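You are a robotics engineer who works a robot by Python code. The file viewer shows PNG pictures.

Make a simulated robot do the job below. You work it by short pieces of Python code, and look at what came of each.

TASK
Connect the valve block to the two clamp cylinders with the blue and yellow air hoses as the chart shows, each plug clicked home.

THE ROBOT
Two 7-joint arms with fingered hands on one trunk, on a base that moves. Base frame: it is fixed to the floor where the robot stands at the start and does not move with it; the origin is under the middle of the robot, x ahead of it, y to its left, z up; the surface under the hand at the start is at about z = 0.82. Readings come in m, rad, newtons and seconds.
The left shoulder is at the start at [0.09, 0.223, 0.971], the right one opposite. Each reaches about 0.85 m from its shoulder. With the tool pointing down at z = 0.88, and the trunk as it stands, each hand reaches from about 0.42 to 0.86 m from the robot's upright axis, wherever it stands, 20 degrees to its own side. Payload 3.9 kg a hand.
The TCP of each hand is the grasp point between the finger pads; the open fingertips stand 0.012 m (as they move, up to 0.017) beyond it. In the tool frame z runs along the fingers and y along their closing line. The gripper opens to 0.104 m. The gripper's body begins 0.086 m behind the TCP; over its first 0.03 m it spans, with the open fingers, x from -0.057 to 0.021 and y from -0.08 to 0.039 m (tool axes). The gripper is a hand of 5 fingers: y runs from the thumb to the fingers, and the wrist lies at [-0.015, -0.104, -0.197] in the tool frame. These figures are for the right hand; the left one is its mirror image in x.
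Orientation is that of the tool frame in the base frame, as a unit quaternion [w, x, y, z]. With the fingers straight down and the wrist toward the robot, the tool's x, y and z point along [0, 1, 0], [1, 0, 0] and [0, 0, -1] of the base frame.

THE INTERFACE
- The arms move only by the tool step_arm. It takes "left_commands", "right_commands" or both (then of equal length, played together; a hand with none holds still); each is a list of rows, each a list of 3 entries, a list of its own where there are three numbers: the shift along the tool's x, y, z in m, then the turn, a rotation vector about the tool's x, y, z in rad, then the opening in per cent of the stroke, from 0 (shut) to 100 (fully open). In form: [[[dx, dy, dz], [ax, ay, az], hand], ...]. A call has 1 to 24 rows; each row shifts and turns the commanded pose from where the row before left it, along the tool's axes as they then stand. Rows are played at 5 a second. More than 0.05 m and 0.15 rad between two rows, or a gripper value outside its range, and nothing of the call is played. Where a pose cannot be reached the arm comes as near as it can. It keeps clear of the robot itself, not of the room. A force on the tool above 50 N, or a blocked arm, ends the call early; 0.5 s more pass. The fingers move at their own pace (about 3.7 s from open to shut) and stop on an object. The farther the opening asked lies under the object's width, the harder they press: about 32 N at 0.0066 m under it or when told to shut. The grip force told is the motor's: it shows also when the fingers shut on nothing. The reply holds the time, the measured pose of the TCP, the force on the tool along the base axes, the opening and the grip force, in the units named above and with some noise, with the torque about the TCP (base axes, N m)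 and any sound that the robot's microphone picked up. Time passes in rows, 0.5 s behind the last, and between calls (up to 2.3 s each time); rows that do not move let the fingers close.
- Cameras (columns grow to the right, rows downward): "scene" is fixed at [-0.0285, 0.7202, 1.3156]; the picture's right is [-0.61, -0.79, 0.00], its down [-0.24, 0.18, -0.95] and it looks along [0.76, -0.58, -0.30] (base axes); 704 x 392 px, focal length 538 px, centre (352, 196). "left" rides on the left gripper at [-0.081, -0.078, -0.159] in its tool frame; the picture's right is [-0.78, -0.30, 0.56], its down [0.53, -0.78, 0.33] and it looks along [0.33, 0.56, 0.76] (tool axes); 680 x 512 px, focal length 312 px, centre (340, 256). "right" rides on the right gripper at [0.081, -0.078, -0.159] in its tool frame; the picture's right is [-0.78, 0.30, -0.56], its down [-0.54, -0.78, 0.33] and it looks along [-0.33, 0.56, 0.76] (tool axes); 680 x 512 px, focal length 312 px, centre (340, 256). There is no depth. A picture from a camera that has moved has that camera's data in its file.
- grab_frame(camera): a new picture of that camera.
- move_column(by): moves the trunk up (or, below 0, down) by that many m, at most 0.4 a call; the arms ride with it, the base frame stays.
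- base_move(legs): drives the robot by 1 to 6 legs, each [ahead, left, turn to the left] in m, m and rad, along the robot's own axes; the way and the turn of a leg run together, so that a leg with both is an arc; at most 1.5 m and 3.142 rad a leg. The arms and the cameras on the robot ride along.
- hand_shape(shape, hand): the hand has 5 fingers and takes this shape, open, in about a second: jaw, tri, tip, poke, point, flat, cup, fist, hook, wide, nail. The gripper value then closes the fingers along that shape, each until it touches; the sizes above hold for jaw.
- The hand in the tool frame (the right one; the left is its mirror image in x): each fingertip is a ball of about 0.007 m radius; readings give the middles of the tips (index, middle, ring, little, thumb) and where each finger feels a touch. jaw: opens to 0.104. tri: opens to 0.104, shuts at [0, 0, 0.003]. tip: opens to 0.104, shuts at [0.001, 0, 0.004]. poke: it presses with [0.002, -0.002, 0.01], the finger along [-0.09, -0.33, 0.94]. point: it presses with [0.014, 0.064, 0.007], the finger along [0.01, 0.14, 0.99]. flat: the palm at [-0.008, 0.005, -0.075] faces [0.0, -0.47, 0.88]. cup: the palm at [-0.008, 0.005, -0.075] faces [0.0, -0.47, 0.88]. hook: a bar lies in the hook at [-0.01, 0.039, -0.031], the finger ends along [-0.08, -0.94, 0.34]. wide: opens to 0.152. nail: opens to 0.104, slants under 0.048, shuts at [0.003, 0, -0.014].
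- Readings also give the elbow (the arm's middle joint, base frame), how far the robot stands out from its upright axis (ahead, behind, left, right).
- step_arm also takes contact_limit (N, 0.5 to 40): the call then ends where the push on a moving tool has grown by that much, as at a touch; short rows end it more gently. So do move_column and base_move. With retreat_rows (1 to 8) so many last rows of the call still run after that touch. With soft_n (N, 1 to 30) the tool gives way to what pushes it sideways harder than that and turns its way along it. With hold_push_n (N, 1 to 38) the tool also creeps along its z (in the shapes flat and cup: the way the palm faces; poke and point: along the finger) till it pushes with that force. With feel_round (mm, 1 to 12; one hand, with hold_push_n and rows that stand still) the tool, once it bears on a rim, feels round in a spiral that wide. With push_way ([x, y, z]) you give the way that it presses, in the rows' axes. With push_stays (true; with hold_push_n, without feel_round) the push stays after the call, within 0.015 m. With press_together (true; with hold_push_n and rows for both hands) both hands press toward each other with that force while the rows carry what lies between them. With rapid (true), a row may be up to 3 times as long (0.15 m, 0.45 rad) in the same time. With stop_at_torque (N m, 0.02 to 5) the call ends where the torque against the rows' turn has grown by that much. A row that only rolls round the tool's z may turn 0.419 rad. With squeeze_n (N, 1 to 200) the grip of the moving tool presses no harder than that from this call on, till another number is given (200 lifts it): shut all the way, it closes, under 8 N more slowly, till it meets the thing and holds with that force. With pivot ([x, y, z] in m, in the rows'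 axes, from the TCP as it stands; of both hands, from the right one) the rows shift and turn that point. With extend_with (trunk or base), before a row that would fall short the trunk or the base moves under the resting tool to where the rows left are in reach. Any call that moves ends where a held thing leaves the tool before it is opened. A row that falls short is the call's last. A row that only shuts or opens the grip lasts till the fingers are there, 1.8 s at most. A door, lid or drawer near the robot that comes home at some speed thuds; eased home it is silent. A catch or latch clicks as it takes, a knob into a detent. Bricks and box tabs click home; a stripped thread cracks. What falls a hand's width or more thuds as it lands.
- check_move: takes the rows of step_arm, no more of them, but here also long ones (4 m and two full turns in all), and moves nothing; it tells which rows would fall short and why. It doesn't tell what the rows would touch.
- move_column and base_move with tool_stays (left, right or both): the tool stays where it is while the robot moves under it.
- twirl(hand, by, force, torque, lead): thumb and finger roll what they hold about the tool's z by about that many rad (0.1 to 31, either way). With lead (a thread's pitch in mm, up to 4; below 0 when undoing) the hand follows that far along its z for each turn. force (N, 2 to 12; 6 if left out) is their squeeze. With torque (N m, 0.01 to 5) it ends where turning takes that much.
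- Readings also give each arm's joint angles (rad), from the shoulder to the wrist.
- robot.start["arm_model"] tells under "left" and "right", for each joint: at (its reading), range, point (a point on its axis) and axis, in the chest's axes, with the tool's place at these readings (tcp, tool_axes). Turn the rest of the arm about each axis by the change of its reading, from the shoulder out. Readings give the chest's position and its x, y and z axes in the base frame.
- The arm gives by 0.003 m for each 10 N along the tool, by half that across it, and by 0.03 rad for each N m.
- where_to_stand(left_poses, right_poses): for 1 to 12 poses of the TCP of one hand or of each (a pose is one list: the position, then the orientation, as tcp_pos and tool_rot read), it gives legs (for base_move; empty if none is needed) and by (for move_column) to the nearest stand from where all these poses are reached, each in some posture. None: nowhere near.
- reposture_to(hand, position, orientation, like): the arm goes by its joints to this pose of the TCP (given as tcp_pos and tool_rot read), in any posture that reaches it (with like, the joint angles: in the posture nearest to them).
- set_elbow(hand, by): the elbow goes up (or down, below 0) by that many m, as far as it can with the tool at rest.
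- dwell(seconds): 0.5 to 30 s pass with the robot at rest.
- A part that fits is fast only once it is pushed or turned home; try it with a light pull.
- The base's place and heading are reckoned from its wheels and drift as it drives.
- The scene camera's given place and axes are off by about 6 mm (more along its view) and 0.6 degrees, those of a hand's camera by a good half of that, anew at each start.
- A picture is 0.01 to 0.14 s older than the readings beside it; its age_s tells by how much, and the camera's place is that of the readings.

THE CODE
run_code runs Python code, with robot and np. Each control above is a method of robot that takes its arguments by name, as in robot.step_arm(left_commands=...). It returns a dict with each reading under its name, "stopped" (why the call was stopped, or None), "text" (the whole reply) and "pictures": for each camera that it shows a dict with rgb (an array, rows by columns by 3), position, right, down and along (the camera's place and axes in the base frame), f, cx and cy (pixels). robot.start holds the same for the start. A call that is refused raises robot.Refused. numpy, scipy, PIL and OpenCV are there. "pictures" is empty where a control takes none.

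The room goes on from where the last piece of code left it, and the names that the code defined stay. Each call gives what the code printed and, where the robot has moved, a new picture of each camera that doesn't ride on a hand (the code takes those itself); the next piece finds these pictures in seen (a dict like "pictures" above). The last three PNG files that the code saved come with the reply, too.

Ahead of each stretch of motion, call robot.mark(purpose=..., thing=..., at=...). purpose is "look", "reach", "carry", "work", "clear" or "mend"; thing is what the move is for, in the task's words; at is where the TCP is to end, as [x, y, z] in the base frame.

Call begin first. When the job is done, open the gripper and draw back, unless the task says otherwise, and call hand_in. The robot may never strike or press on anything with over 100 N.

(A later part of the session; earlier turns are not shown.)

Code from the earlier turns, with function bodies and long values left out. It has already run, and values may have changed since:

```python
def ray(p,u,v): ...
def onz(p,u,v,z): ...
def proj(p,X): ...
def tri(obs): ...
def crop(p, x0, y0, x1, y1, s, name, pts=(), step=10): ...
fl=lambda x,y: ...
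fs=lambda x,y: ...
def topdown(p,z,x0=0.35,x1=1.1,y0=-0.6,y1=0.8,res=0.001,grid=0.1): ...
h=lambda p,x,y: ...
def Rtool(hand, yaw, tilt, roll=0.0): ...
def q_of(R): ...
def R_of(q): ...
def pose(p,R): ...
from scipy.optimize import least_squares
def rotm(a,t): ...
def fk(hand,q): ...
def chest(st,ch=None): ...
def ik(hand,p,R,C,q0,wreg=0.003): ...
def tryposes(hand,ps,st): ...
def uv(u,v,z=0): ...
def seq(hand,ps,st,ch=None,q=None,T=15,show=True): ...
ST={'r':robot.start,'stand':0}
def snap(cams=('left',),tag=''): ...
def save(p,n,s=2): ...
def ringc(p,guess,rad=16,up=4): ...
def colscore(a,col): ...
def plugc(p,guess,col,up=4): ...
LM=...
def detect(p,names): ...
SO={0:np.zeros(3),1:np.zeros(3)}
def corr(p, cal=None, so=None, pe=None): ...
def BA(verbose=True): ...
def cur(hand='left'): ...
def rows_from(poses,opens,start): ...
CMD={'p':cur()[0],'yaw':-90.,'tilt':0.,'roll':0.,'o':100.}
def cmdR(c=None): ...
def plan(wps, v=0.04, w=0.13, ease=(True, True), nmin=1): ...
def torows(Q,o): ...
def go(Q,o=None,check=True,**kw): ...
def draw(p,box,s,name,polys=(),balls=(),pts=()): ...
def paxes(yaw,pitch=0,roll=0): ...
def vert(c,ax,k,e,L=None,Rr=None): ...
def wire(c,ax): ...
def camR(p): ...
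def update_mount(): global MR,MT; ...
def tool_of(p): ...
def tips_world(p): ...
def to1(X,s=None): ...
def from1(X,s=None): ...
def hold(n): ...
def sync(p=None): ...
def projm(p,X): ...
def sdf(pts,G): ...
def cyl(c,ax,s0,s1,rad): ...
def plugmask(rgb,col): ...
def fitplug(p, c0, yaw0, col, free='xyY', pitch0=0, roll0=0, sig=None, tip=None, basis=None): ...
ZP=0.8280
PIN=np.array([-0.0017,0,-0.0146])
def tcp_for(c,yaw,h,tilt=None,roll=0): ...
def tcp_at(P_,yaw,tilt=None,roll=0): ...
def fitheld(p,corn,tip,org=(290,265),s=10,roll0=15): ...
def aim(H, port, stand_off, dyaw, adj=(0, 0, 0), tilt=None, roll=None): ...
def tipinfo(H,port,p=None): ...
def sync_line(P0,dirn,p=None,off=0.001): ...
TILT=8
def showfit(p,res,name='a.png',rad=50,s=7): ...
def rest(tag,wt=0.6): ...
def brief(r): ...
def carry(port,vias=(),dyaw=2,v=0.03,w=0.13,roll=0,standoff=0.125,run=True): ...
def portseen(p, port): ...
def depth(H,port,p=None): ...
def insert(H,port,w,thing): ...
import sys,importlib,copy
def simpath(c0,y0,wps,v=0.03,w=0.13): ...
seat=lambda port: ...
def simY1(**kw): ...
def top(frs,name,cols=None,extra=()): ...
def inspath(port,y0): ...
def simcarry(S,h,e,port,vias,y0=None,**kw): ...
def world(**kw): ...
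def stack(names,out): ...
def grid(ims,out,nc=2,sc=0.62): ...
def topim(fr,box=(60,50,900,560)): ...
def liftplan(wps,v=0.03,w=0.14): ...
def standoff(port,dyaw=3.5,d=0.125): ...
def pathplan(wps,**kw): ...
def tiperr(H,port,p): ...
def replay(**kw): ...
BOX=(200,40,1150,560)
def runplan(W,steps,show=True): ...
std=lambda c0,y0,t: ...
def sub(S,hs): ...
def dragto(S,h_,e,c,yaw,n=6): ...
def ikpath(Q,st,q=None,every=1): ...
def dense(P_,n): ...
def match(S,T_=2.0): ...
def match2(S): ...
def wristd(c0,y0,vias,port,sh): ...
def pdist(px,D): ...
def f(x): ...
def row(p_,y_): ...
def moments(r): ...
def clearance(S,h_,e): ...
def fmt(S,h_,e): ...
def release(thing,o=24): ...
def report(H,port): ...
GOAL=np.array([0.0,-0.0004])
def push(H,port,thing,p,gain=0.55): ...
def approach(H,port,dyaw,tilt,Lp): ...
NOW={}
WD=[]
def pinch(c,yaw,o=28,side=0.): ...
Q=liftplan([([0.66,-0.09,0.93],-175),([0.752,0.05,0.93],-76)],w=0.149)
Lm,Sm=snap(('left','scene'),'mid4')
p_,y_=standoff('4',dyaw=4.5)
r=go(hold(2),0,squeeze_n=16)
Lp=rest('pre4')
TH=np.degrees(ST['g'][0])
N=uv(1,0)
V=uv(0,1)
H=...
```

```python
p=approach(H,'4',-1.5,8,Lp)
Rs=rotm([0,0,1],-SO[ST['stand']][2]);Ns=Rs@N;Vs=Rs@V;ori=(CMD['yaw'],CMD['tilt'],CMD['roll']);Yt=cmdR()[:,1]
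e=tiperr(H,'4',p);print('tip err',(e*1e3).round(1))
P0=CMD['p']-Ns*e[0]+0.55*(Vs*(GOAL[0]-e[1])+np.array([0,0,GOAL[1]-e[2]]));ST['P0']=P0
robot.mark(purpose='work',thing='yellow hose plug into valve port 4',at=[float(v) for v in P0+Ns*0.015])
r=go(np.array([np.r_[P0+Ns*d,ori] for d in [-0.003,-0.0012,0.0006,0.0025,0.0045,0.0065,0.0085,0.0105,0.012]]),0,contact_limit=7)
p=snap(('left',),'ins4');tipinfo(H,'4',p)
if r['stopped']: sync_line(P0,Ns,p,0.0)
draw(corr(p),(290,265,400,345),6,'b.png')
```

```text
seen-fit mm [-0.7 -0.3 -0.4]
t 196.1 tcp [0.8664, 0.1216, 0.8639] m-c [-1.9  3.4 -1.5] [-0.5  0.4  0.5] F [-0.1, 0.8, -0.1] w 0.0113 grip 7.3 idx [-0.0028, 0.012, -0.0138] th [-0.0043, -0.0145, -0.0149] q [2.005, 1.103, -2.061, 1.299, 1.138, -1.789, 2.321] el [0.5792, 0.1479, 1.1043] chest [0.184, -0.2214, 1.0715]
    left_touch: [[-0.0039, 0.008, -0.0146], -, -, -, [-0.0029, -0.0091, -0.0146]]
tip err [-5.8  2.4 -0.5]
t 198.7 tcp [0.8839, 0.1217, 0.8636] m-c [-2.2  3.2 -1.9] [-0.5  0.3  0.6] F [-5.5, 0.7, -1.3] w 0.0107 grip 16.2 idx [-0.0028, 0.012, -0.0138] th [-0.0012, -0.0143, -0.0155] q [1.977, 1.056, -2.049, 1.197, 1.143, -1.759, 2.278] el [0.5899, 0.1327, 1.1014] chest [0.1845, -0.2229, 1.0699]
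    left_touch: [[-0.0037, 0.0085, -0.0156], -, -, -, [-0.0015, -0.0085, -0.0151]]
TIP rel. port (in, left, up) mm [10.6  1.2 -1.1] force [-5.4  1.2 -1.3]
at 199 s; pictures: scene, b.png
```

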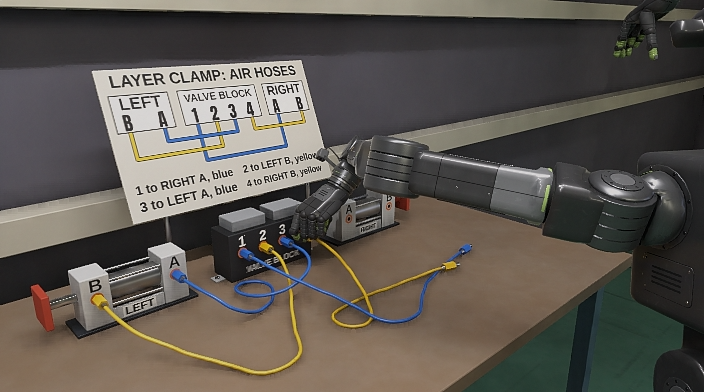

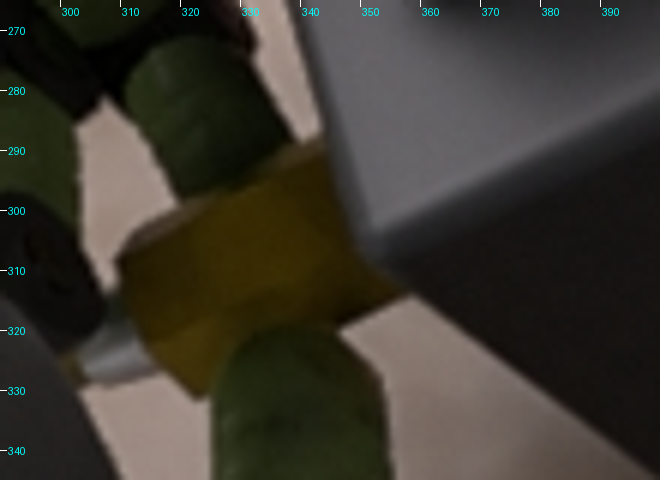

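```python
r=go(plan([(P0+Ns*0.0245-Yt*0.002,)+ori],v=0.002,ease=(False,False)),0,contact_limit=22,squeeze_n=22)
p=snap(('left',),'home4');tipinfo(H,'4',p);print(moments(r))
if r['stopped']: sync_line(P0-Yt*0.0017,Ns,p,0.0)
if 'snap' in r['text']:
    r=go(plan([(P0+Ns*0.011,)+ori],v=0.005,ease=(False,False)),0)
    p=snap(('left',),'pull4');tipinfo(H,'4',p)
Si=snap(('scene',),'4done');Sc=corr(Si)
for n,px,yw in[('Y2r',(449.5,266),-100),('B2n',(465.5,249),-70)]:
    res=fitplug(Sc,onz(Sc,*px,ZP),yw,n[0].lower(),sig=[20,20,1,10,1,1]);NOW[n]=res;print(n,res[0].round(3),round(res[1]))
draw(Sc,(280,220,500,340),5,'a.png',polys=sum([wire(NOW[n][0],paxes(NOW[n][1])) for n in('Y2r','B2n')],[]))
topdown(Sc,0.824,0.45,0.95,-0.3,0.35,0.0008,0.05).save('b.png')
```

```text
t 200.5 tcp [0.8922, 0.1223, 0.8638] m-c [-6.6  4.7 -1.5] [-0.4  0.4  0.8] F [-18.0, 3.0, -2.3] w 0.0104 grip 21.8 idx [-0.0028, 0.012, -0.0138] th [-0.0011, -0.0133, -0.0155] q [1.955, 1.021, -2.04, 1.126, 1.15, -1.742, 2.251] el [0.5988, 0.1239, 1.1009] chest [0.1826, -0.2219, 1.0709]
    left_touch: [[-0.0021, 0.0085, -0.0145], -, -, -, [-0.0011, -0.0076, -0.0151]]
    heard: snap
TIP rel. port (in, left, up) mm [19.1  1.3 -0. ] force [-17.6   4.7  -2.3]
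(array([-17.6,   4.7,  -2.3]), array([-0.018, -0.08 , -0.017]))
t 201.4 tcp [0.8892, 0.1224, 0.8639] m-c [ 4.1  4.  -1.6] [-0.4  0.2  0.3] F [6.8, 4.5, -1.4] w 0.0101 grip 21.8 idx [-0.0028, 0.012, -0.0138] th [-0.0027, -0.0133, -0.0165] q [1.97, 1.054, -2.035, 1.189, 1.134, -1.758, 2.272] el [0.5923, 0.1327, 1.0999] chest [0.1869, -0.2231, 1.071]
    left_touch: [[-0.0031, 0.0081, -0.0155], -, -, -, [-0.0038, -0.007, -0.0157]]
TIP rel. port (in, left, up) mm [16.4  0.4 -0.4] force [ 7.2  3.8 -1.4]
Y2r [ 0.666 -0.092  0.828] -101
B2n [ 0.709 -0.193  0.828] -76
at 201 s; pictures: scene, a.png, b.png
```

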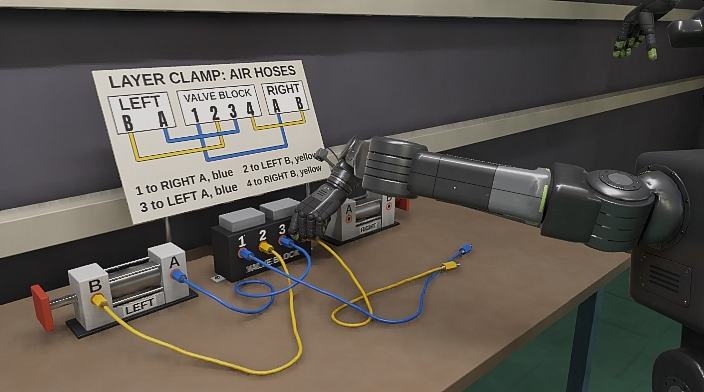

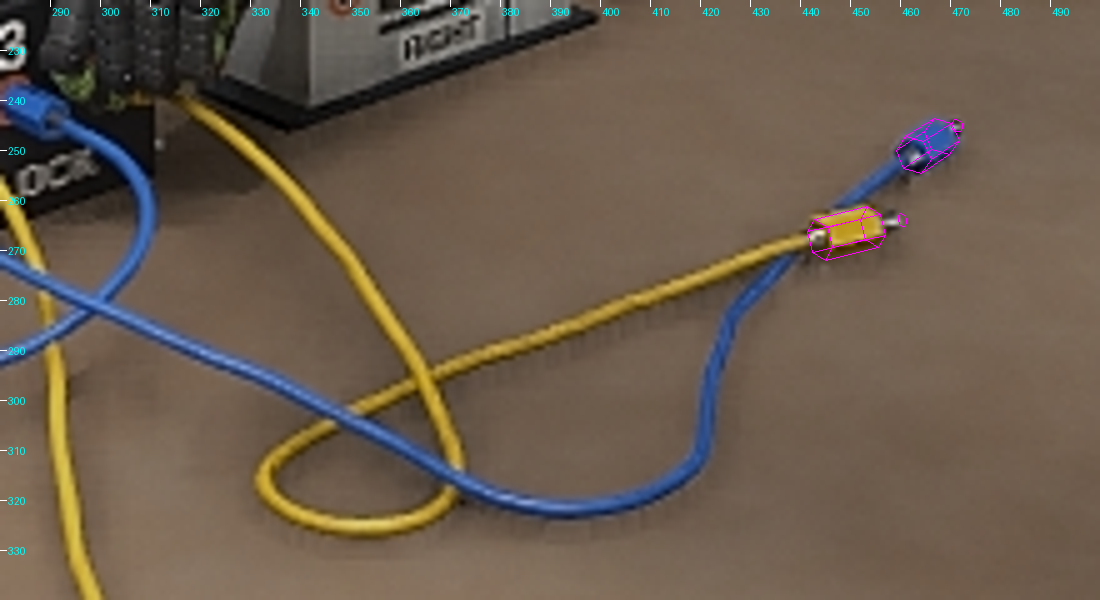

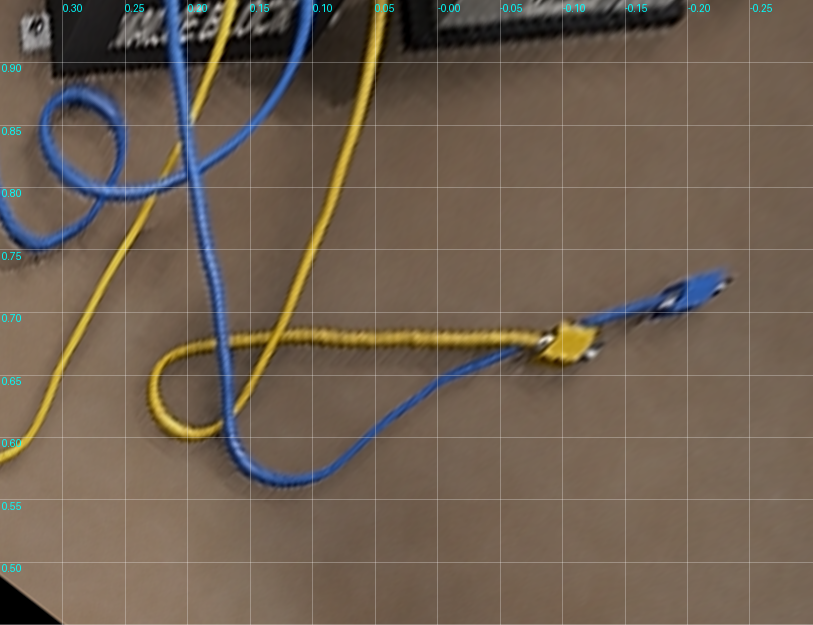

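```python
ims=[]
for W in WD:
    S=copy.deepcopy(W);simcarry(S,2,0,'4',[([0.62,-0.22,0.93],-150),([0.73,-0.15,0.93],-55)],w=0.14)
    for it in range(150):
        for _ in range(10): S.V[2,15]+=3*(np.array([0.62,0.215,0.826])-S.X[2,15]).clip(-0.05,0.05)-0.1*S.V[2,15];S.step()
    for h_,e,n,yw in[(2,-1,'Y2r',-96),(3,-1,'B2n',-73)]:
        c0,y0=S.pose(h_,e);dy=(yw-y0+180)%360-180
        S.carry(h_,e,np.array([np.r_[c0+(NOW[n][0]-c0)*t,dy*t] for t in(.25,.5,.75,1)]),settle=0.1)
    for k in[(2,-1),(3,-1)]: S.fix.pop(k)
    S.run(0.4);s_=fmt(S,2,-1)+fmt(S,3,-1)
    fr=simcarry(S,3,-1,'RA',[([0.765,-0.12,0.885],-45)],w=0.14);ims.append(topim(fr,BOX));print(s_,'->',fmt(S,2,-1))
    fr=simcarry(S,2,-1,'RB',[([0.745,-0.15,0.91],-55)],w=0.14);ims.append(topim(fr,BOX))
grid(ims[:4],'a.png',sc=0.5)
```

```text
(0.67,-0.09,0.828,-98|cl0.000)(0.71,-0.19,0.828,-77|cl0.075) -> (0.66,-0.08,0.828,-103|cl0.100)
(0.67,-0.09,0.828,-96|cl0.000)(0.71,-0.19,0.828,-77|cl0.076) -> (0.66,-0.07,0.828,-103|cl0.100)
(0.67,-0.09,0.828,-96|cl0.000)(0.71,-0.19,0.828,-77|cl0.076) -> (0.66,-0.07,0.828,-103|cl0.100)
at 201 s; pictures: a.png
```

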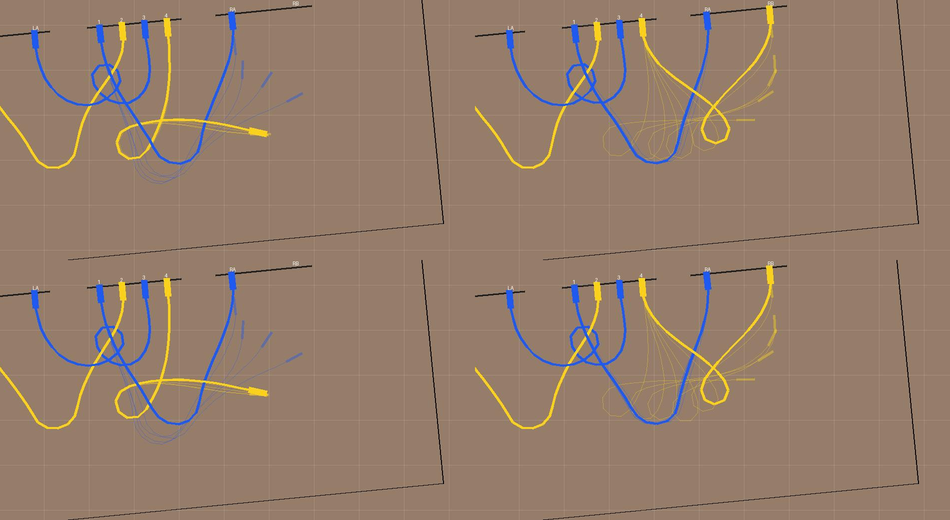

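```python
c,yaw=NOW['B2n'][0],-74.
r=release('yellow hose plug in valve port 4')
robot.mark(purpose='reach',thing='other plug of the second blue hose',at=[float(v) for v in tcp_for(c,yaw,0.007)])
y0=CMD['yaw'];up=-cmdR()[:,2]
Q=plan([(CMD['p']-N*0.007+up*0.024,y0-1,8,5),(CMD['p']-N*0.05+[0,-0.05,0.058],y0-18,8,3),(tcp_for(c,yaw,0.07)-paxes(yaw)[0]*0.018,yaw,TILT,0)],v=0.04,w=0.149);print(len(Q))
r=go(Q,[24]*3+[28]*(len(Q)-3))
La,Sa=snap(('left','scene'),'overB2n')
res=fitplug(corr(La),c,yaw,'b');print(res)
showfit(La,res)
```

```text
t 203.1 tcp [0.8878, 0.1215, 0.8662] m-c [-0.1  1.7  0.7] [-0.5  0.4  0.4] F [0.4, 0.3, 0.4] w 0.026 grip 0.0 idx [-0.0026, 0.0199, -0.0142] th [-0.003, -0.0214, -0.0149] q [1.969, 1.049, -2.033, 1.178, 1.136, -1.758, 2.265] el [0.5954, 0.1348, 1.0997] chest [0.1851, -0.2216, 1.0695]
13
t 206.8 tcp [0.7039, -0.1756, 0.8777] m-c [4.2 0.1 2.4] [-0.1  0.2  0.4] F [0.2, -0.8, -0.9] w 0.0293 grip 0.1 idx [-0.0014, 0.0208, -0.0141] th [-0.0034, -0.0229, -0.015] q [2.11, 1.056, -1.991, 2.274, 1.019, -1.52, 2.035] el [0.5874, 0.1363, 1.1258] chest [0.1846, -0.2221, 1.0693]
(array([ 0.71129723, -0.19258055,  0.828     ]), np.float64(-77.03698615037347), np.float64(0.0), np.float64(0.0), 0.06808264503752985, np.float64(0.47566316330731456))
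at 207 s; pictures: scene, a.png
```

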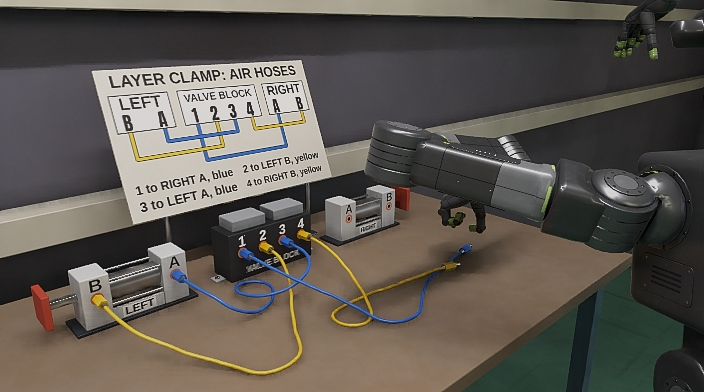

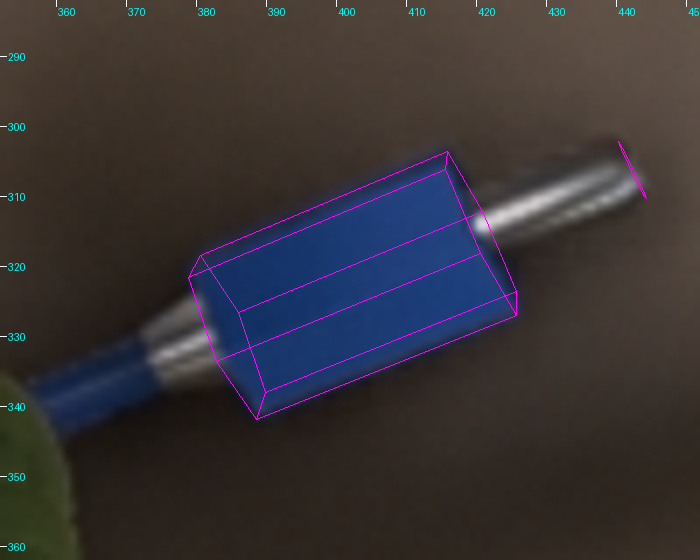

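```python
La=rest('overB2n',0.85)
res=fitplug(corr(La),res[0],res[1],'b');print(res[:2])
detect(corr(La),['RB'])
c,yaw=res[:2]
Ln=pinch(c,yaw)
```

```text
cam-cmd mm [4.1 1.4 2.7]
(array([ 0.71129175, -0.19256975,  0.828     ]), np.float64(-77.01594965836934))
116 left {'RB': [-0.3, -0.3]}
t 208.4 tcp [0.7079, -0.193, 0.8138] m-c [ 0.3 -0.3 -1.3] [-0.1  0.5  0.6] F [0.3, 0.5, -0.3] w 0.0293 grip 0.0 idx [-0.0014, 0.0208, -0.0141] th [-0.0034, -0.0229, -0.015] q [1.955, 0.983, -2.058, 2.218, 0.848, -1.41, 2.103] el [0.6054, 0.112, 1.1002] chest [0.1842, -0.223, 1.0714]
t 209.7 tcp [0.7072, -0.1933, 0.8128] m-c [-0.4 -0.6 -2.3] [-0.1  0.5  0.6] F [0.3, 0.4, 4.2] w 0.0295 grip 0.1 idx [-0.0014, 0.0208, -0.0141] th [-0.0023, -0.0239, -0.0155] q [1.948, 0.981, -2.058, 2.218, 0.841, -1.41, 2.107] el [0.6012, 0.1121, 1.1035] chest [0.1839, -0.2229, 1.0714]
    left_touch: [[-0.0011, 0.0216, -0.0067], [0.0072, 0.0061, -0.0237], -, -, [0.0017, -0.0239, -0.0064]]
t 211.4 tcp [0.7073, -0.1938, 0.8126] m-c [-0.3 -1.1 -2.5] [-0.1  0.5  0.6] F [-0.3, 0.6, 2.2] w 0.0137 grip 4.8 idx [-0.0033, 0.0131, -0.0137] th [-0.0042, -0.0147, -0.015] q [1.948, 0.981, -2.056, 2.217, 0.843, -1.41, 2.107] el [0.6083, 0.1138, 1.1006] chest [0.1838, -0.2229, 1.0714]
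    left_touch: [[-0.0018, 0.0102, -0.0137], -, -, -, [-0.0023, -0.0085, -0.0137]]
at 211 s; pictures: scene, a.png
```

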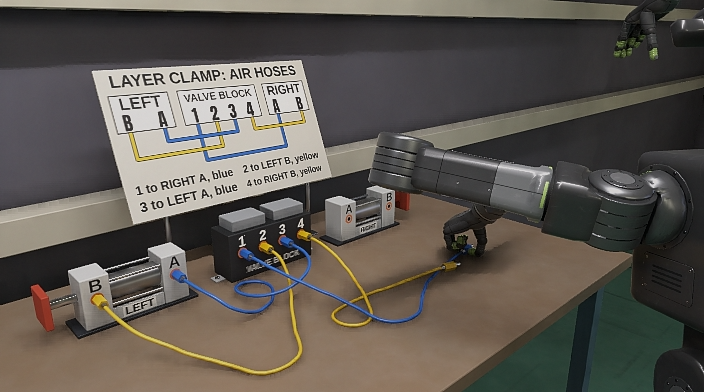

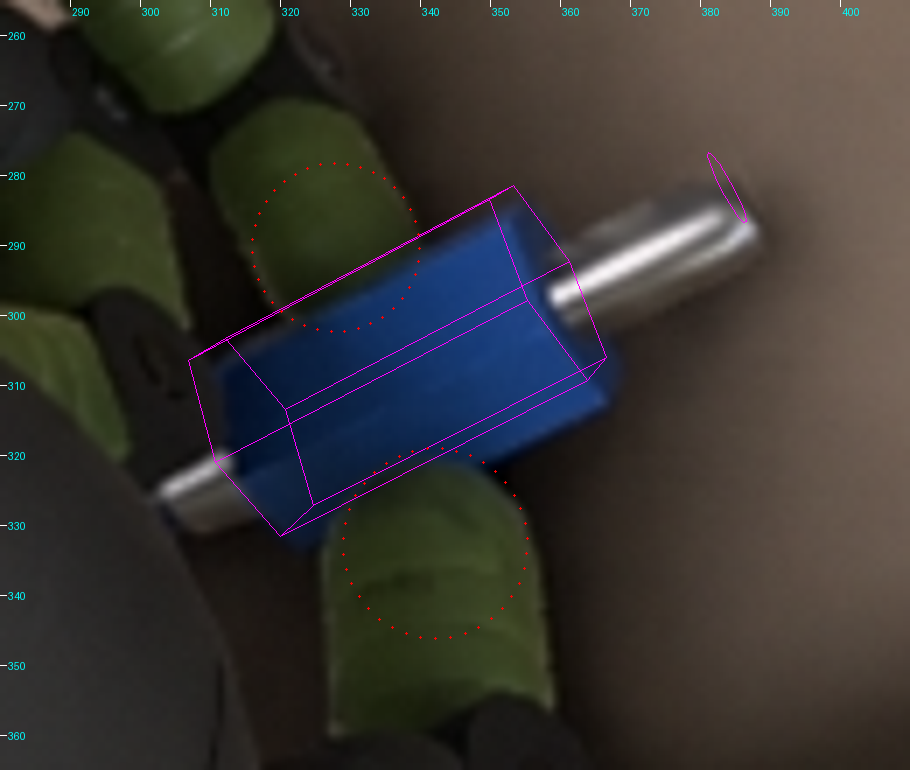

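```python
robot.mark(purpose='carry',thing='blue hose plug to RIGHT A',at=[float(v) for v in tcp_at(LM['RA']-N*0.04,TH)])
def liftplan2(wps,v=0.028,w=0.14):
    Q0=hold(3);Q0[2,2]+=0.005
    p0=CMD['p'].copy();wp=[(p0+[0,0,0.016],CMD['yaw'],TILT,0)]+[(tcp_at(p,y,roll=ro),y,TILT,ro) for p,y,ro in wps]
    CMD['p']=Q0[-1,:3].copy();Q=plan(wp,v=v,w=w);CMD['p']=p0
    return np.vstack([Q0,Q])
p_,y_=standoff('RA',dyaw=2)
Q=liftplan2([([0.768,-0.135,0.865],-48,-3),(p_,y_,-10)]);print(len(Q))
r=go(Q,0,squeeze_n=15)
Lp,Sp=snap(('left','scene'),'preRA');save(Lp,'a.png',1)
draw(corr(Lp),(290,265,400,345),10,'b.png')
```

```text
16
t 215.0 tcp [0.7959, -0.0352, 0.8669] m-c [-1.1  0.9 -1.8] [0.1 0.7 0.5] F [0.2, -0.6, 0.3] w 0.0105 grip 14.9 idx [-0.0048, 0.0113, -0.0137] th [-0.0029, -0.0137, -0.0148] q [2.005, 1.063, -1.923, 1.665, 1.405, -1.85, 2.756] el [0.5877, 0.1365, 1.1078] chest [0.1845, -0.2226, 1.0713]
    left_touch: [[-0.0053, 0.0083, -0.015], -, -, -, [-0.004, -0.0089, -0.0139]]
at 215 s; pictures: scene, a.png, b.png
```

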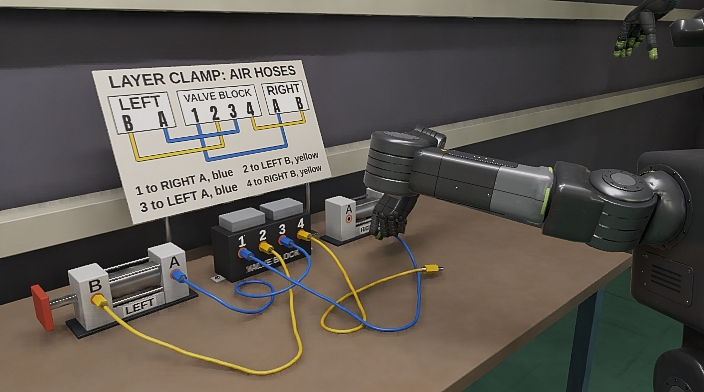

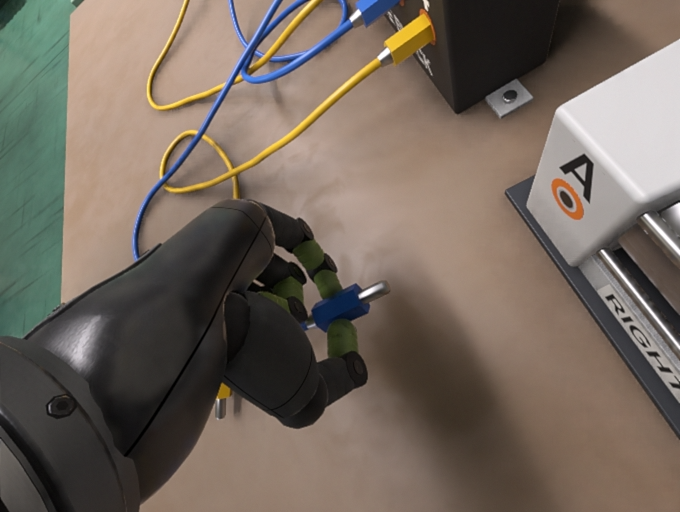

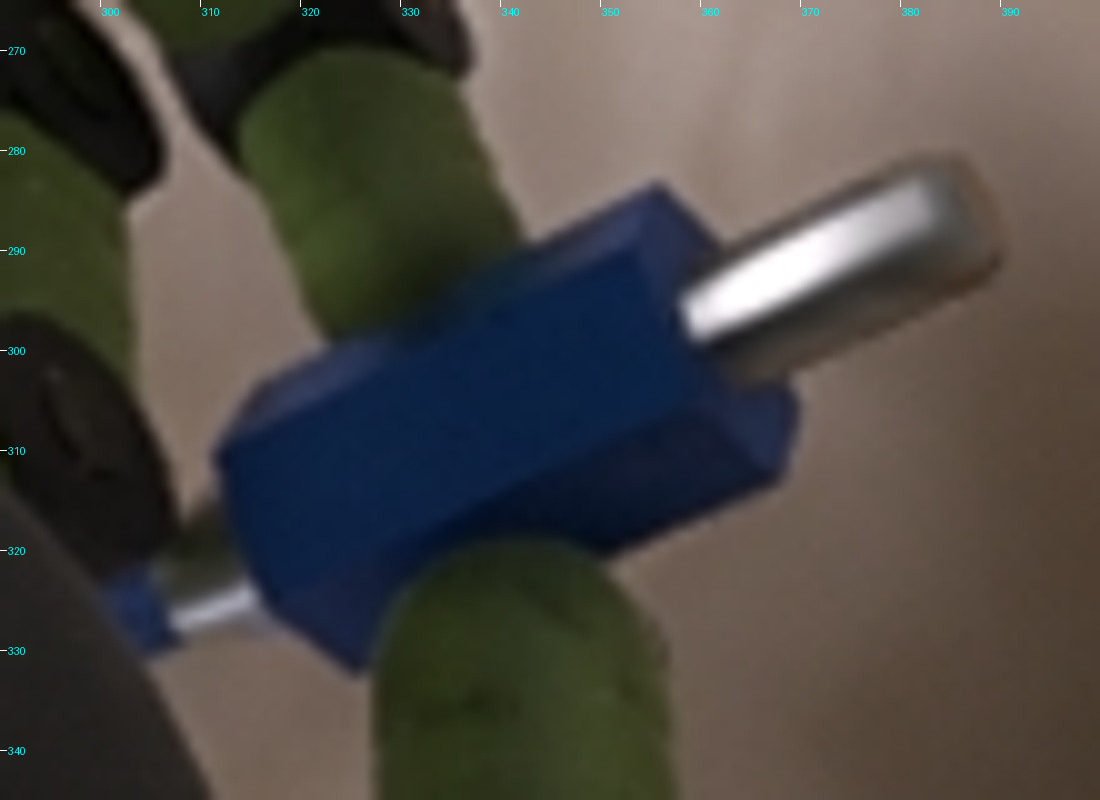

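```python
Lp=rest('preRA');update_mount();detect(corr(Lp),['RA']);BA(False)
TH=np.degrees(ST['g'][0]);N=uv(1,0);V=uv(0,1)
H=fitheld(Lp,[(0,1,660,180),(1,1,636,248),(2,1,697,400),(3,1,783,481),(4,1,802,403),(0,-1,258,385),(1,-1,211,458),(2,-1,262,600),(3,-1,355,678)],(968,196),roll0=5)
portseen(Lp,'RA');report(H,'RA')
```

```text
cam-cmd mm [-1.1 -1.3 -0.8]
120 left {'RA': [3.5, 0.3]}
left [ 0.9 -0.1  4.9  6.6 -3.4  0.4] [0.8 0.7 1.  1.8 2.  2. ]
right [-1.4  0.9  5.6 -3.2 -5.4  3.1] [1.9 1.7 1.4 2.9 3.  2.5]
scene [  8.4  -0.7 -11.7   3.8   4.6   2.1] [3.5 3.  2.1 2.7 3.3 2.3]
stands {1: array([0., 0., 0.]), 0: array([ 1. , -0.3,  2. ]), 2: array([0.8, 3.1, 2.8]), 3: array([1.4, 2.3, 4.3])} yaw 5.55 [0.9181 0.8797 0.8286] [2.9 0.7 1.1 0.8]
rms 0.2 {(1, 'Y1f'): array([ 0.9, -0.4])}
pose err max [0.0008 0.0008 0.0005 0.0015 0.0015 0.0014]
centre(tool mm), dyaw, pitch, roll [ -7.3  -0.8 -13.4  -4.7   4.7   4.5] sd [0.5 0.5 0.9 0.4 1.  1.1] tip tool [-36.9  -3.  -11.7] res 2.3
seen-fit mm [ 0.5 -0.5  0. ]
tip->port u,v,z [ 0.0924  0.0017 -0.0045] plug yaw - cmd yaw -2.834016834125954 pitch 4.701387528475426
at 215 s; pictures: none, as the robot has not moved
```

```python
p=approach(H,'RA',-3.2,5.5,Lp)
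if np.linalg.norm(ST['r']['left_force'])<2.5:
    ok=push(H,'RA','blue hose plug into RIGHT A',p);print(ok)
Si=snap(('scene',),'RAdone');crop(Si,280,200,500,350,5,'c.png',step=20)
```

```text
seen-fit mm [ 0.5 -0.5  0. ]
t 217.3 tcp [0.8823, -0.0268, 0.8653] m-c [-0.9  1.4  0.1] [-0.3  0.2  0.3] F [0.4, 0.9, 0.4] w 0.0104 grip 15.1 idx [-0.0048, 0.012, -0.014] th [-0.0029, -0.0137, -0.0148] q [1.944, 0.876, -1.939, 1.173, 1.415, -1.758, 2.461] el [0.6186, 0.084, 1.1105] chest [0.1847, -0.2227, 1.0717]
    left_touch: [[-0.0044, 0.0087, -0.0151], -, -, -, [-0.0022, -0.009, -0.0145]]
tip err [-4.8  0.6  0.6]
t 219.3 tcp [0.8912, -0.0251, 0.8641] m-c [-3.3  2.4 -0.5] [-0.3  0.2  0.3] F [-3.5, -0.5, -0.5] w 0.0103 grip 14.6 idx [-0.0048, 0.012, -0.014] th [-0.0039, -0.0144, -0.0152] q [1.93, 0.852, -1.936, 1.108, 1.412, -1.747, 2.421] el [0.6204, 0.0715, 1.1085] chest [0.1842, -0.2229, 1.0717]
    left_touch: [[-0.0055, 0.0081, -0.0157], -, -, -, [-0.004, -0.0085, -0.0149]]
TIP rel. port (in, left, up) mm [4.5 1.1 0.1] force [-3.5 -0.2 -0.5]
t 221.8 tcp [0.906, -0.0261, 0.8659] m-c [-7.2  1.6  0.9] [-0.   0.4  0.6] F [-16.4, 0.7, -1.1] w 0.009 grip 21.8 idx [-0.0034, 0.0121, -0.0137] th [-0.0017, -0.0122, -0.0172] q [1.904, 0.798, -1.927, 0.988, 1.41, -1.735, 2.36] el [0.6261, 0.0564, 1.1046] chest [0.1802, -0.2238, 1.0718]
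    left_touch: [[-0.0032, 0.0085, -0.0156], -, -, -, [-0.0022, -0.0082, -0.014]]
    heard: snap
TIP rel. port (in, left, up) mm [18.6  0.2  0.8] force [-16.3   2.3  -1.1]
(array([-16.3,   2.3,  -1.1]), array([-0.009, -0.056, -0.081]))
t 222.8 tcp [0.903, -0.0262, 0.8642] m-c [ 4.1  0.9 -0.4] [-0.4 -0.   0.1] F [10.9, -0.2, 0.2] w 0.0091 grip 21.9 idx [-0.0026, 0.0115, -0.0139] th [-0.005, -0.0143, -0.0145] q [1.918, 0.838, -1.92, 1.068, 1.401, -1.742, 2.396] el [0.6239, 0.0668, 1.1057] chest [0.1866, -0.2222, 1.072]
    left_touch: [[-0.0036, 0.0069, -0.0146], -, -, -, [-0.0059, -0.0096, -0.0138]]
TIP rel. port (in, left, up) mm [15.5 -0.2 -0.4] force [10.8 -1.3  0.2]
True
at 223 s; pictures: scene, c.png
```

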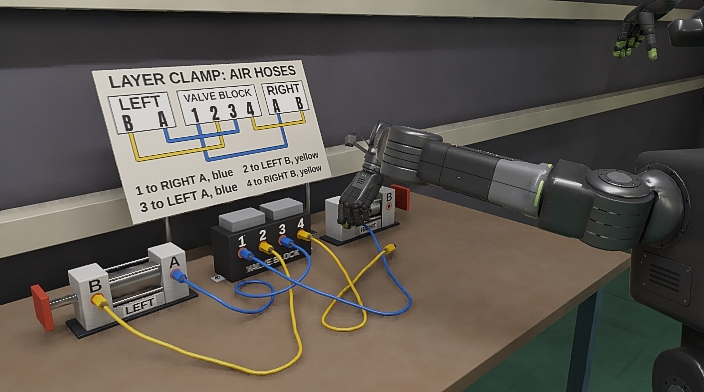

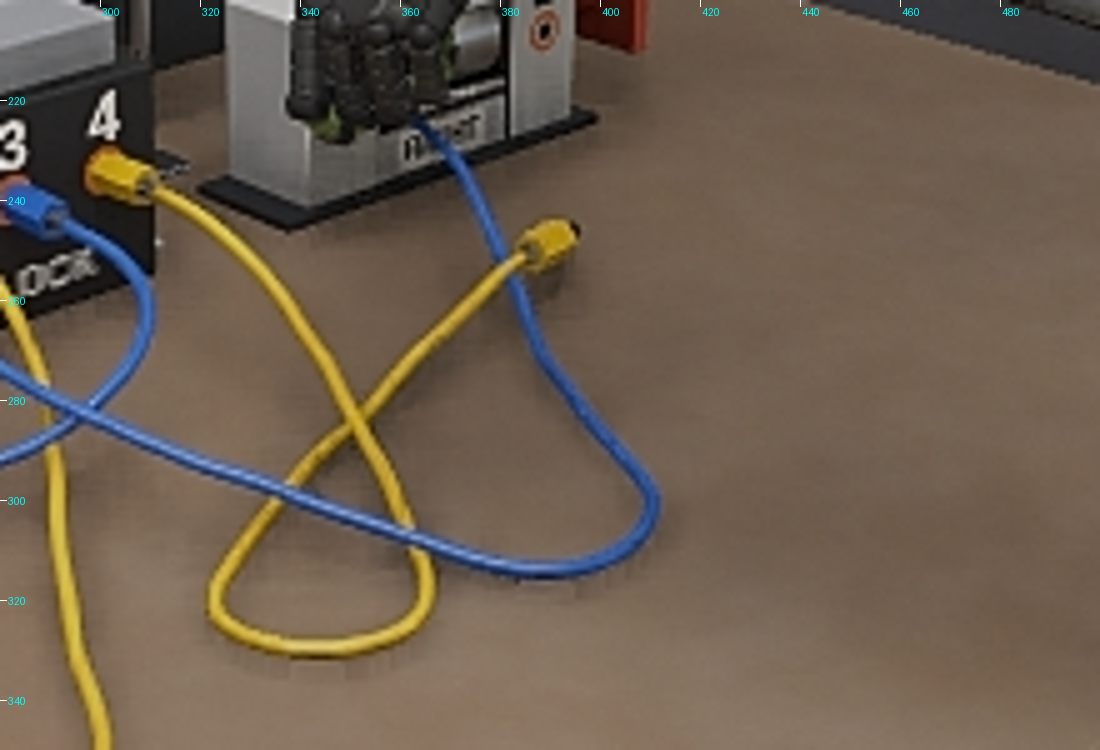

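```python
Sc=corr(Si)
sh_=onz(Sc,388.5,257,0.82);o,d=ray(Sc,389.5,248.5);c=o+d*((sh_[:2]-o[:2])@d[:2])/(d[:2]@d[:2]);print(sh_,c)
res=fitplug(Sc,c,-70,'y',sig=[20,20,1,10,1,1]);print(res);c,yaw=res[:2]
r=release('blue hose plug in RIGHT A',o=28)
robot.mark(purpose='reach',thing='other plug of the second yellow hose',at=[float(v) for v in tcp_for(c,yaw,c[2]-0.82)])
y0=CMD['yaw'];up=-cmdR()[:,2];yaw=float(np.clip(yaw,-80,-60))
Q=plan([(CMD['p']-N*0.007+up*0.024,y0-2,7,-9),(CMD['p']-N*0.05+[0,0.005,0.055],y0-22,8,-5),(tcp_for(c,yaw,0.095)-paxes(yaw)[0]*0.018,yaw,TILT,0)],v=0.035,w=0.149);print(len(Q))
r=go(Q,28)
La,Sa=snap(('left','scene'),'overY2r')
g=proj(corr(La),c).astype(int);print(g)
crop(La,g[0]-75,g[1]-60,g[0]+75,g[1]+60,7,'a.png');crop(Sa,360,225,420,275,14,'b.png');crop(Si,360,225,420,275,14,'c.png')
```

```text
[ 0.79806072 -0.03431212  0.82      ] [ 0.79682828 -0.03568248  0.84095579]
(array([ 0.79454725, -0.03401668,  0.84095579]), np.float64(-68.6299988480486), np.float64(0.0), np.float64(0.0), 0.1167904744237365, np.float64(-0.050834465550411066))
t 224.4 tcp [0.9017, -0.0251, 0.8633] m-c [-1.6  1.9 -1.3] [-0.2  0.4  0.4] F [0.2, -0.4, 0.0] w 0.0301 grip 0.0 idx [-0.0019, 0.0221, -0.0137] th [-0.0019, -0.0221, -0.0154] q [1.911, 0.827, -1.92, 1.049, 1.403, -1.742, 2.389] el [0.6236, 0.0651, 1.1068] chest [0.1855, -0.2232, 1.0721]
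12
t 227.2 tcp [0.7844, -0.0163, 0.9011] m-c [-0.5  1.8  0.8] [-0.4  0.7  0.6] F [0.0, 0.1, 0.2] w 0.0299 grip 0.0 idx [-0.0019, 0.0221, -0.0137] th [-0.0019, -0.0221, -0.0154] q [2.138, 1.478, -1.916, 2.063, 1.023, -1.403, 1.499] el [0.4998, 0.2325, 1.0784] chest [0.1822, -0.222, 1.072]
[405 323]
at 227 s; pictures: scene, a.png, b.png, c.png
```

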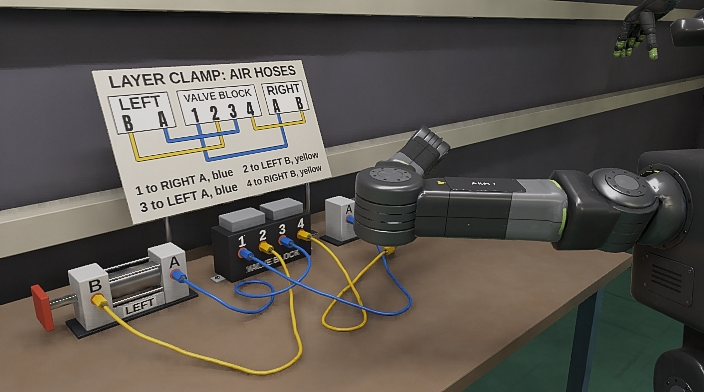

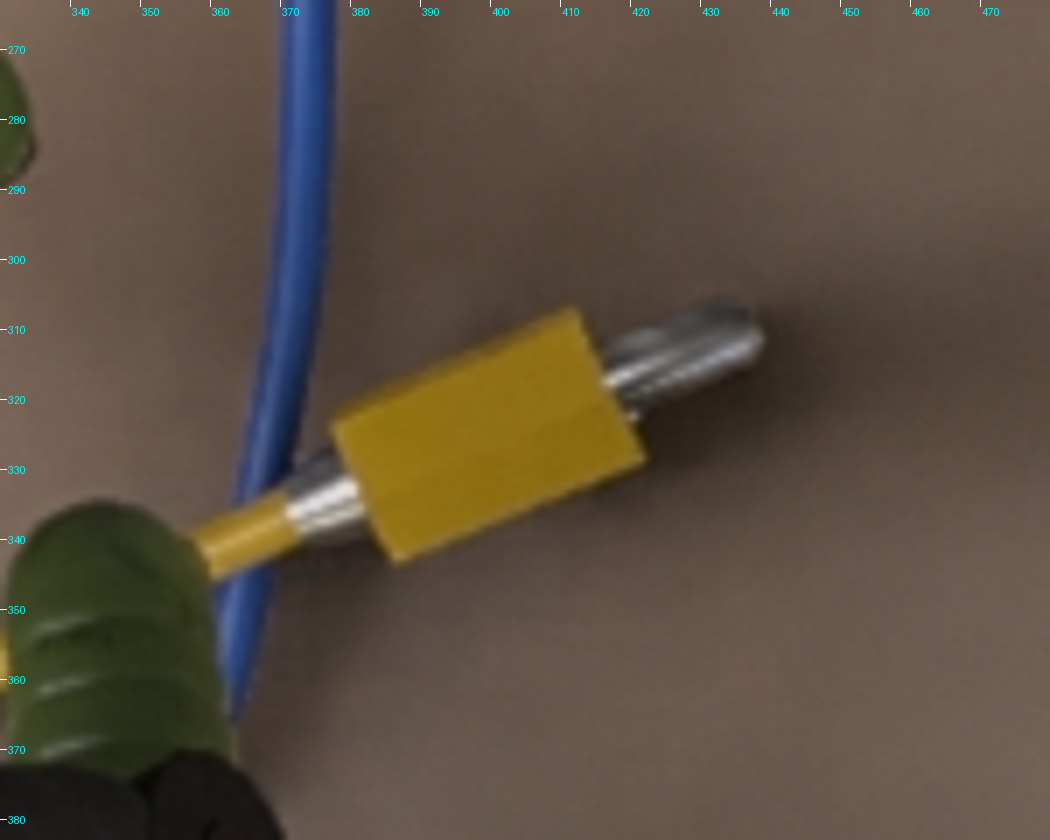

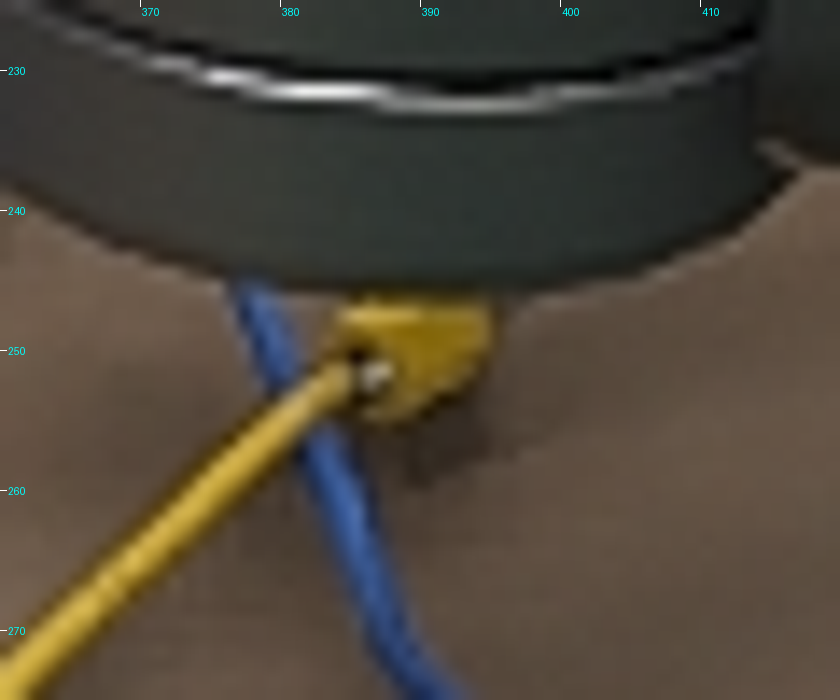

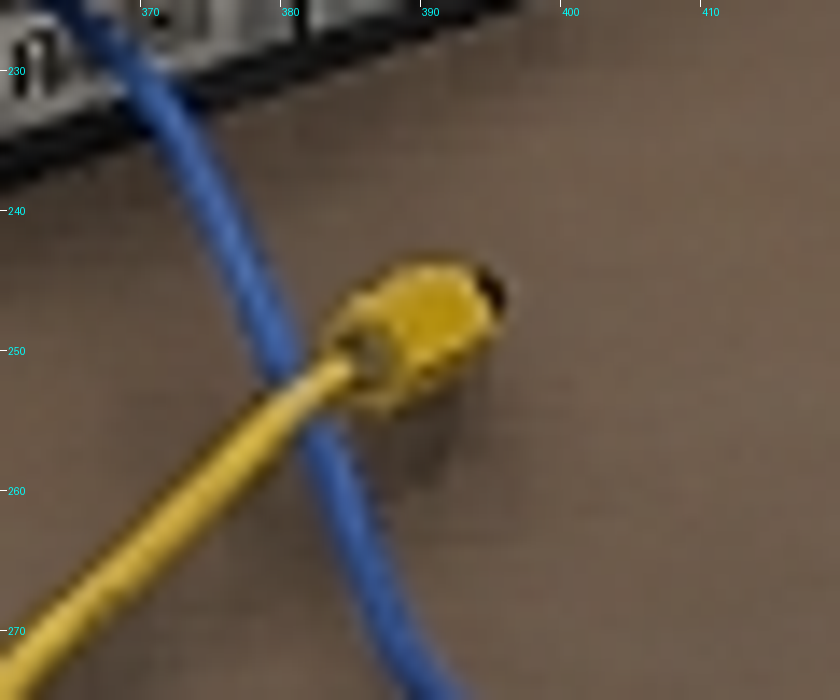

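```python
La=rest('overY2r',0.8);Lc=corr(La);Sc=corr(Si)
detect(Lc,['RB'])
lq=lambda x,y:np.array([330+x/7,263+y/7])
corn=[(0,1,573,305),(1,1,578,318),(2,1,618,398),(3,1,648,460),(0,-1,340,408),(1,-1,330,425),(2,-1,366,507),(3,-1,397,567)]
cs=plugc(Sc,c,'y')+[-0.1,0.6];print(cs)
def f(x):
    c_=x[:3]*1e-3;ax=paxes(*x[3:]);r=[]
    for k,e,u,v in corn: r+=list((proj(Lc,vert(c_,ax,k,e))-lq(u,v))/0.6)
    r+=list((proj(Lc,c_+ax[0]*0.0298)-lq(752,318))/0.6)+list((proj(Sc,c_)-cs)/0.4)+list((proj(Sc,c_+ax[0]*0.0298)-[394.5,246.6])/0.7)
    return r
s=least_squares(f,np.r_[c*1e3,yaw,0,0],loss='soft_l1');print(s.x.round(1),np.sqrt(np.diag(np.linalg.inv(s.jac.T@s.jac))).round(1),s.fun.round(1))
c=s.x[:3]*1e-3;yaw,pit,rol=s.x[3:]
showfit(La,(c,yaw,pit,rol))
print('tip z',(c+paxes(yaw,pit)[0]*0.0298)[2])
```

```text
cam-cmd mm [-0.4  1.   0.3]
128 left {'RB': [-2.5, -0.0]}
[390.1358509  248.68752927]
[ 7.932e+02 -3.000e+01  8.429e+02 -6.840e+01 -6.500e+00 -5.000e-01] [0.3 0.3 0.9 0.8 2.  2.1] [ 0.4 -0.   0.7  0.1  0.1 -0.3  0.1 -0.3 -1.2  0.5  0.4  0.6 -0.7 -0.
 -0.1 -0.3  0.2  0.1 -3.6  0.3  0.  -1.2]
tip z 0.8395848411701878
at 227 s; pictures: a.png
```

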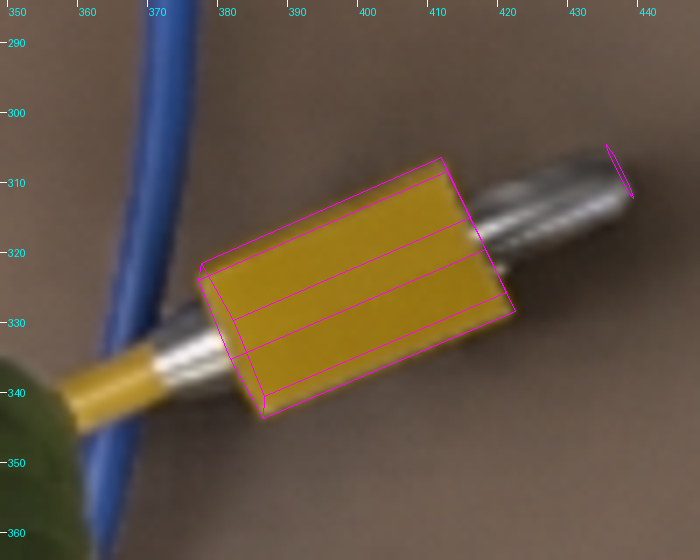

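```python
SD=dense(np.array([(365.5,225.5),(371,232),(376,242),(381,253),(385.3,263),(389,272)],float),300)
ax=paxes(yaw);HP=[]
for px in [(374.5,240),(374,265),(372.7,290),(370,315),(366,337),(362.7,358)]:
    best=min((np.abs(np.concatenate(tri([(Lc,*px),(Sc,*q_)])[1])).sum(),tuple(tri([(Lc,*px),(Sc,*q_)])[0])) for q_ in SD);X=np.array(best[1]);HP.append(X)
    print(round(best[0],1),np.round([(X-c)@ax[0],(X-c)@ax[1],X[2]-c[2]],4))
HPd=dense(np.array(HP),60)
parts={'itip':((-0.0019,0.0205,-0.0137),0.007),'iDIP':((-0.003,0.034,-0.024),0.0075),'iPIP':((-0.005,0.052,-0.034),0.009),'mDIP':((0.009,0.006,-0.031),0.0075),'mPIP':((0.009,0.03,-0.032),0.0085),'ttip':((-0.002,-0.021,-0.0152),0.0075),'tIP':((-0.001,-0.043,-0.018),0.0085)}
for ro in (0,10,18):
  for bk in (0.0047,0.0025):
    R_=Rtool('left',yaw,5,ro);t_=c-ax[0]*bk-R_@PIN
    print(ro,bk,{k:round(np.linalg.norm(HPd-(t_+R_@np.array(v[0])),axis=1).min()-v[1]-0.003,4).item() for k,v in parts.items()},'low',min((t_+R_@np.array(v[0]))[2]-v[1] for v in parts.values()).round(4))
```

```text
0.0 [0.0136 0.0567 0.0293]
0.0 [0.0043 0.0425 0.0215]
0.0 [-0.006   0.0292  0.0122]
0.0 [-0.0172  0.0156  0.0037]
0.0 [-0.0281  0.0037 -0.0027]
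0.0 [-0.0384 -0.0078 -0.0093]
0 0.0047 {'itip': 0.0013, 'iDIP': -0.0055, 'iPIP': -0.0001, 'mDIP': 0.0045, 'mPIP': -0.0003, 'ttip': 0.0238, 'tIP': 0.0382} low 0.8351
0 0.0025 {'itip': 0.0029, 'iDIP': -0.0051, 'iPIP': -0.0016, 'mDIP': 0.0049, 'mPIP': -0.0021, 'ttip': 0.0254, 'tIP': 0.0396} low 0.8351
10 0.0047 {'itip': -0.001, 'iDIP': -0.0092, 'iPIP': -0.0011, 'mDIP': 0.0068, 'mPIP': 0.0025, 'ttip': 0.0235, 'tIP': 0.0368} low 0.8303
10 0.0025 {'itip': 0.0007, 'iDIP': -0.009, 'iPIP': -0.0029, 'mDIP': 0.0072, 'mPIP': 0.0011, 'ttip': 0.0251, 'tIP': 0.0383} low 0.8303
18 0.0047 {'itip': -0.0022, 'iDIP': -0.0045, 'iPIP': 0.0029, 'mDIP': 0.0083, 'mPIP': 0.0056, 'ttip': 0.0231, 'tIP': 0.0358} low 0.8243
18 0.0025 {'itip': -0.0004, 'iDIP': -0.0045, 'iPIP': 0.0017, 'mDIP': 0.0088, 'mPIP': 0.0046, 'ttip': 0.0248, 'tIP': 0.0373} low 0.8243
at 227 s; pictures: none, as the robot has not moved
```

```python
r=robot.hand_shape(shape='tip',hand='left');ST['r']=r;CMD['o']=100;brief(r);print(r['left_fingertips'])
PT=np.array([-0.0008,-0.0004,0.0033]);RO=28;TI=5
c[2]=0.8426;ax=paxes(yaw,-5)
ys=yaw-np.degrees(SO[3][2])+2.5;Rg=Rtool('left',ys,TI,RO);print('plug axis in tool',Rg.T@ax[0])
tg=from1(c-ax[0]*0.003)-Rg@PT
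Q=plan([(tg-Rg[:,2]*0.028,ys,TI,RO)],v=0.02,w=0.1)
print(robot.check_move(left_commands=torows(np.vstack([Q,np.r_[tg,ys,TI,RO]]),24))['text'])
r=go(Q,24)
if r['left_width']>0.03: r=go(hold(1),24)
print(r['left_fingertips'])
Lb,Sb=snap(('left','scene'),'lowY2r')
draw(corr(Lb),(290,240,450,400),6,'a.png',balls=[(t,0.007) for t in tips_world(Lb)[[0,4]]],polys=wire(c,ax)+[HP])
```

```text
t 228.1 tcp [0.7845, -0.016, 0.901] m-c [-0.1  1.3  0.5] [-0.2  0.5  0.7] F [-0.1, 0.6, -0.8] w 0.0984 grip 0.1 idx [0.0001, 0.0572, 0.0026] th [-0.0007, -0.0586, 0.0015] q [2.14, 1.478, -1.916, 2.061, 1.023, -1.405, 1.501] el [0.4998, 0.2325, 1.0784] chest [0.1822, -0.2221, 1.072]
[[0.0001, 0.0572, 0.0026], [0.0081, -0.0041, -0.0484], [0.0249, -0.007, -0.0561], [0.036, -0.008, -0.0622], [-0.0007, -0.0586, 0.0015]]
plug axis in tool [-0.98653211 -0.07546802  0.14511708]
every row is in reach
left fingertips at the last pose, as now bent (base frame): [[0.836, -0.01, 0.869], [0.76, -0.031, 0.885], [0.748, -0.017, 0.89], [0.74, -0.008, 0.894], [0.742, -0.054, 0.816]]
t 230.2 tcp [0.7747, -0.0348, 0.8698] m-c [-1.4 -0.2 -0.7] [-0.4  0.7  0.5] F [0.2, -0.9, 0.5] w 0.0252 grip 0.0 idx [-0.0014, 0.0181, 0.0038] th [0.0, -0.0207, 0.0023] q [1.981, 1.34, -2.143, 2.311, 0.312, -1.632, 1.991] el [0.5345, 0.2079, 1.0809] chest [0.1837, -0.2226, 1.0729]
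[[-0.0014, 0.0181, 0.0038], [0.0096, -0.002, -0.0473], [0.0249, -0.0071, -0.0545], [0.036, -0.008, -0.0622], [0.0, -0.0207, 0.0023]]
at 230 s; pictures: scene, a.png
```

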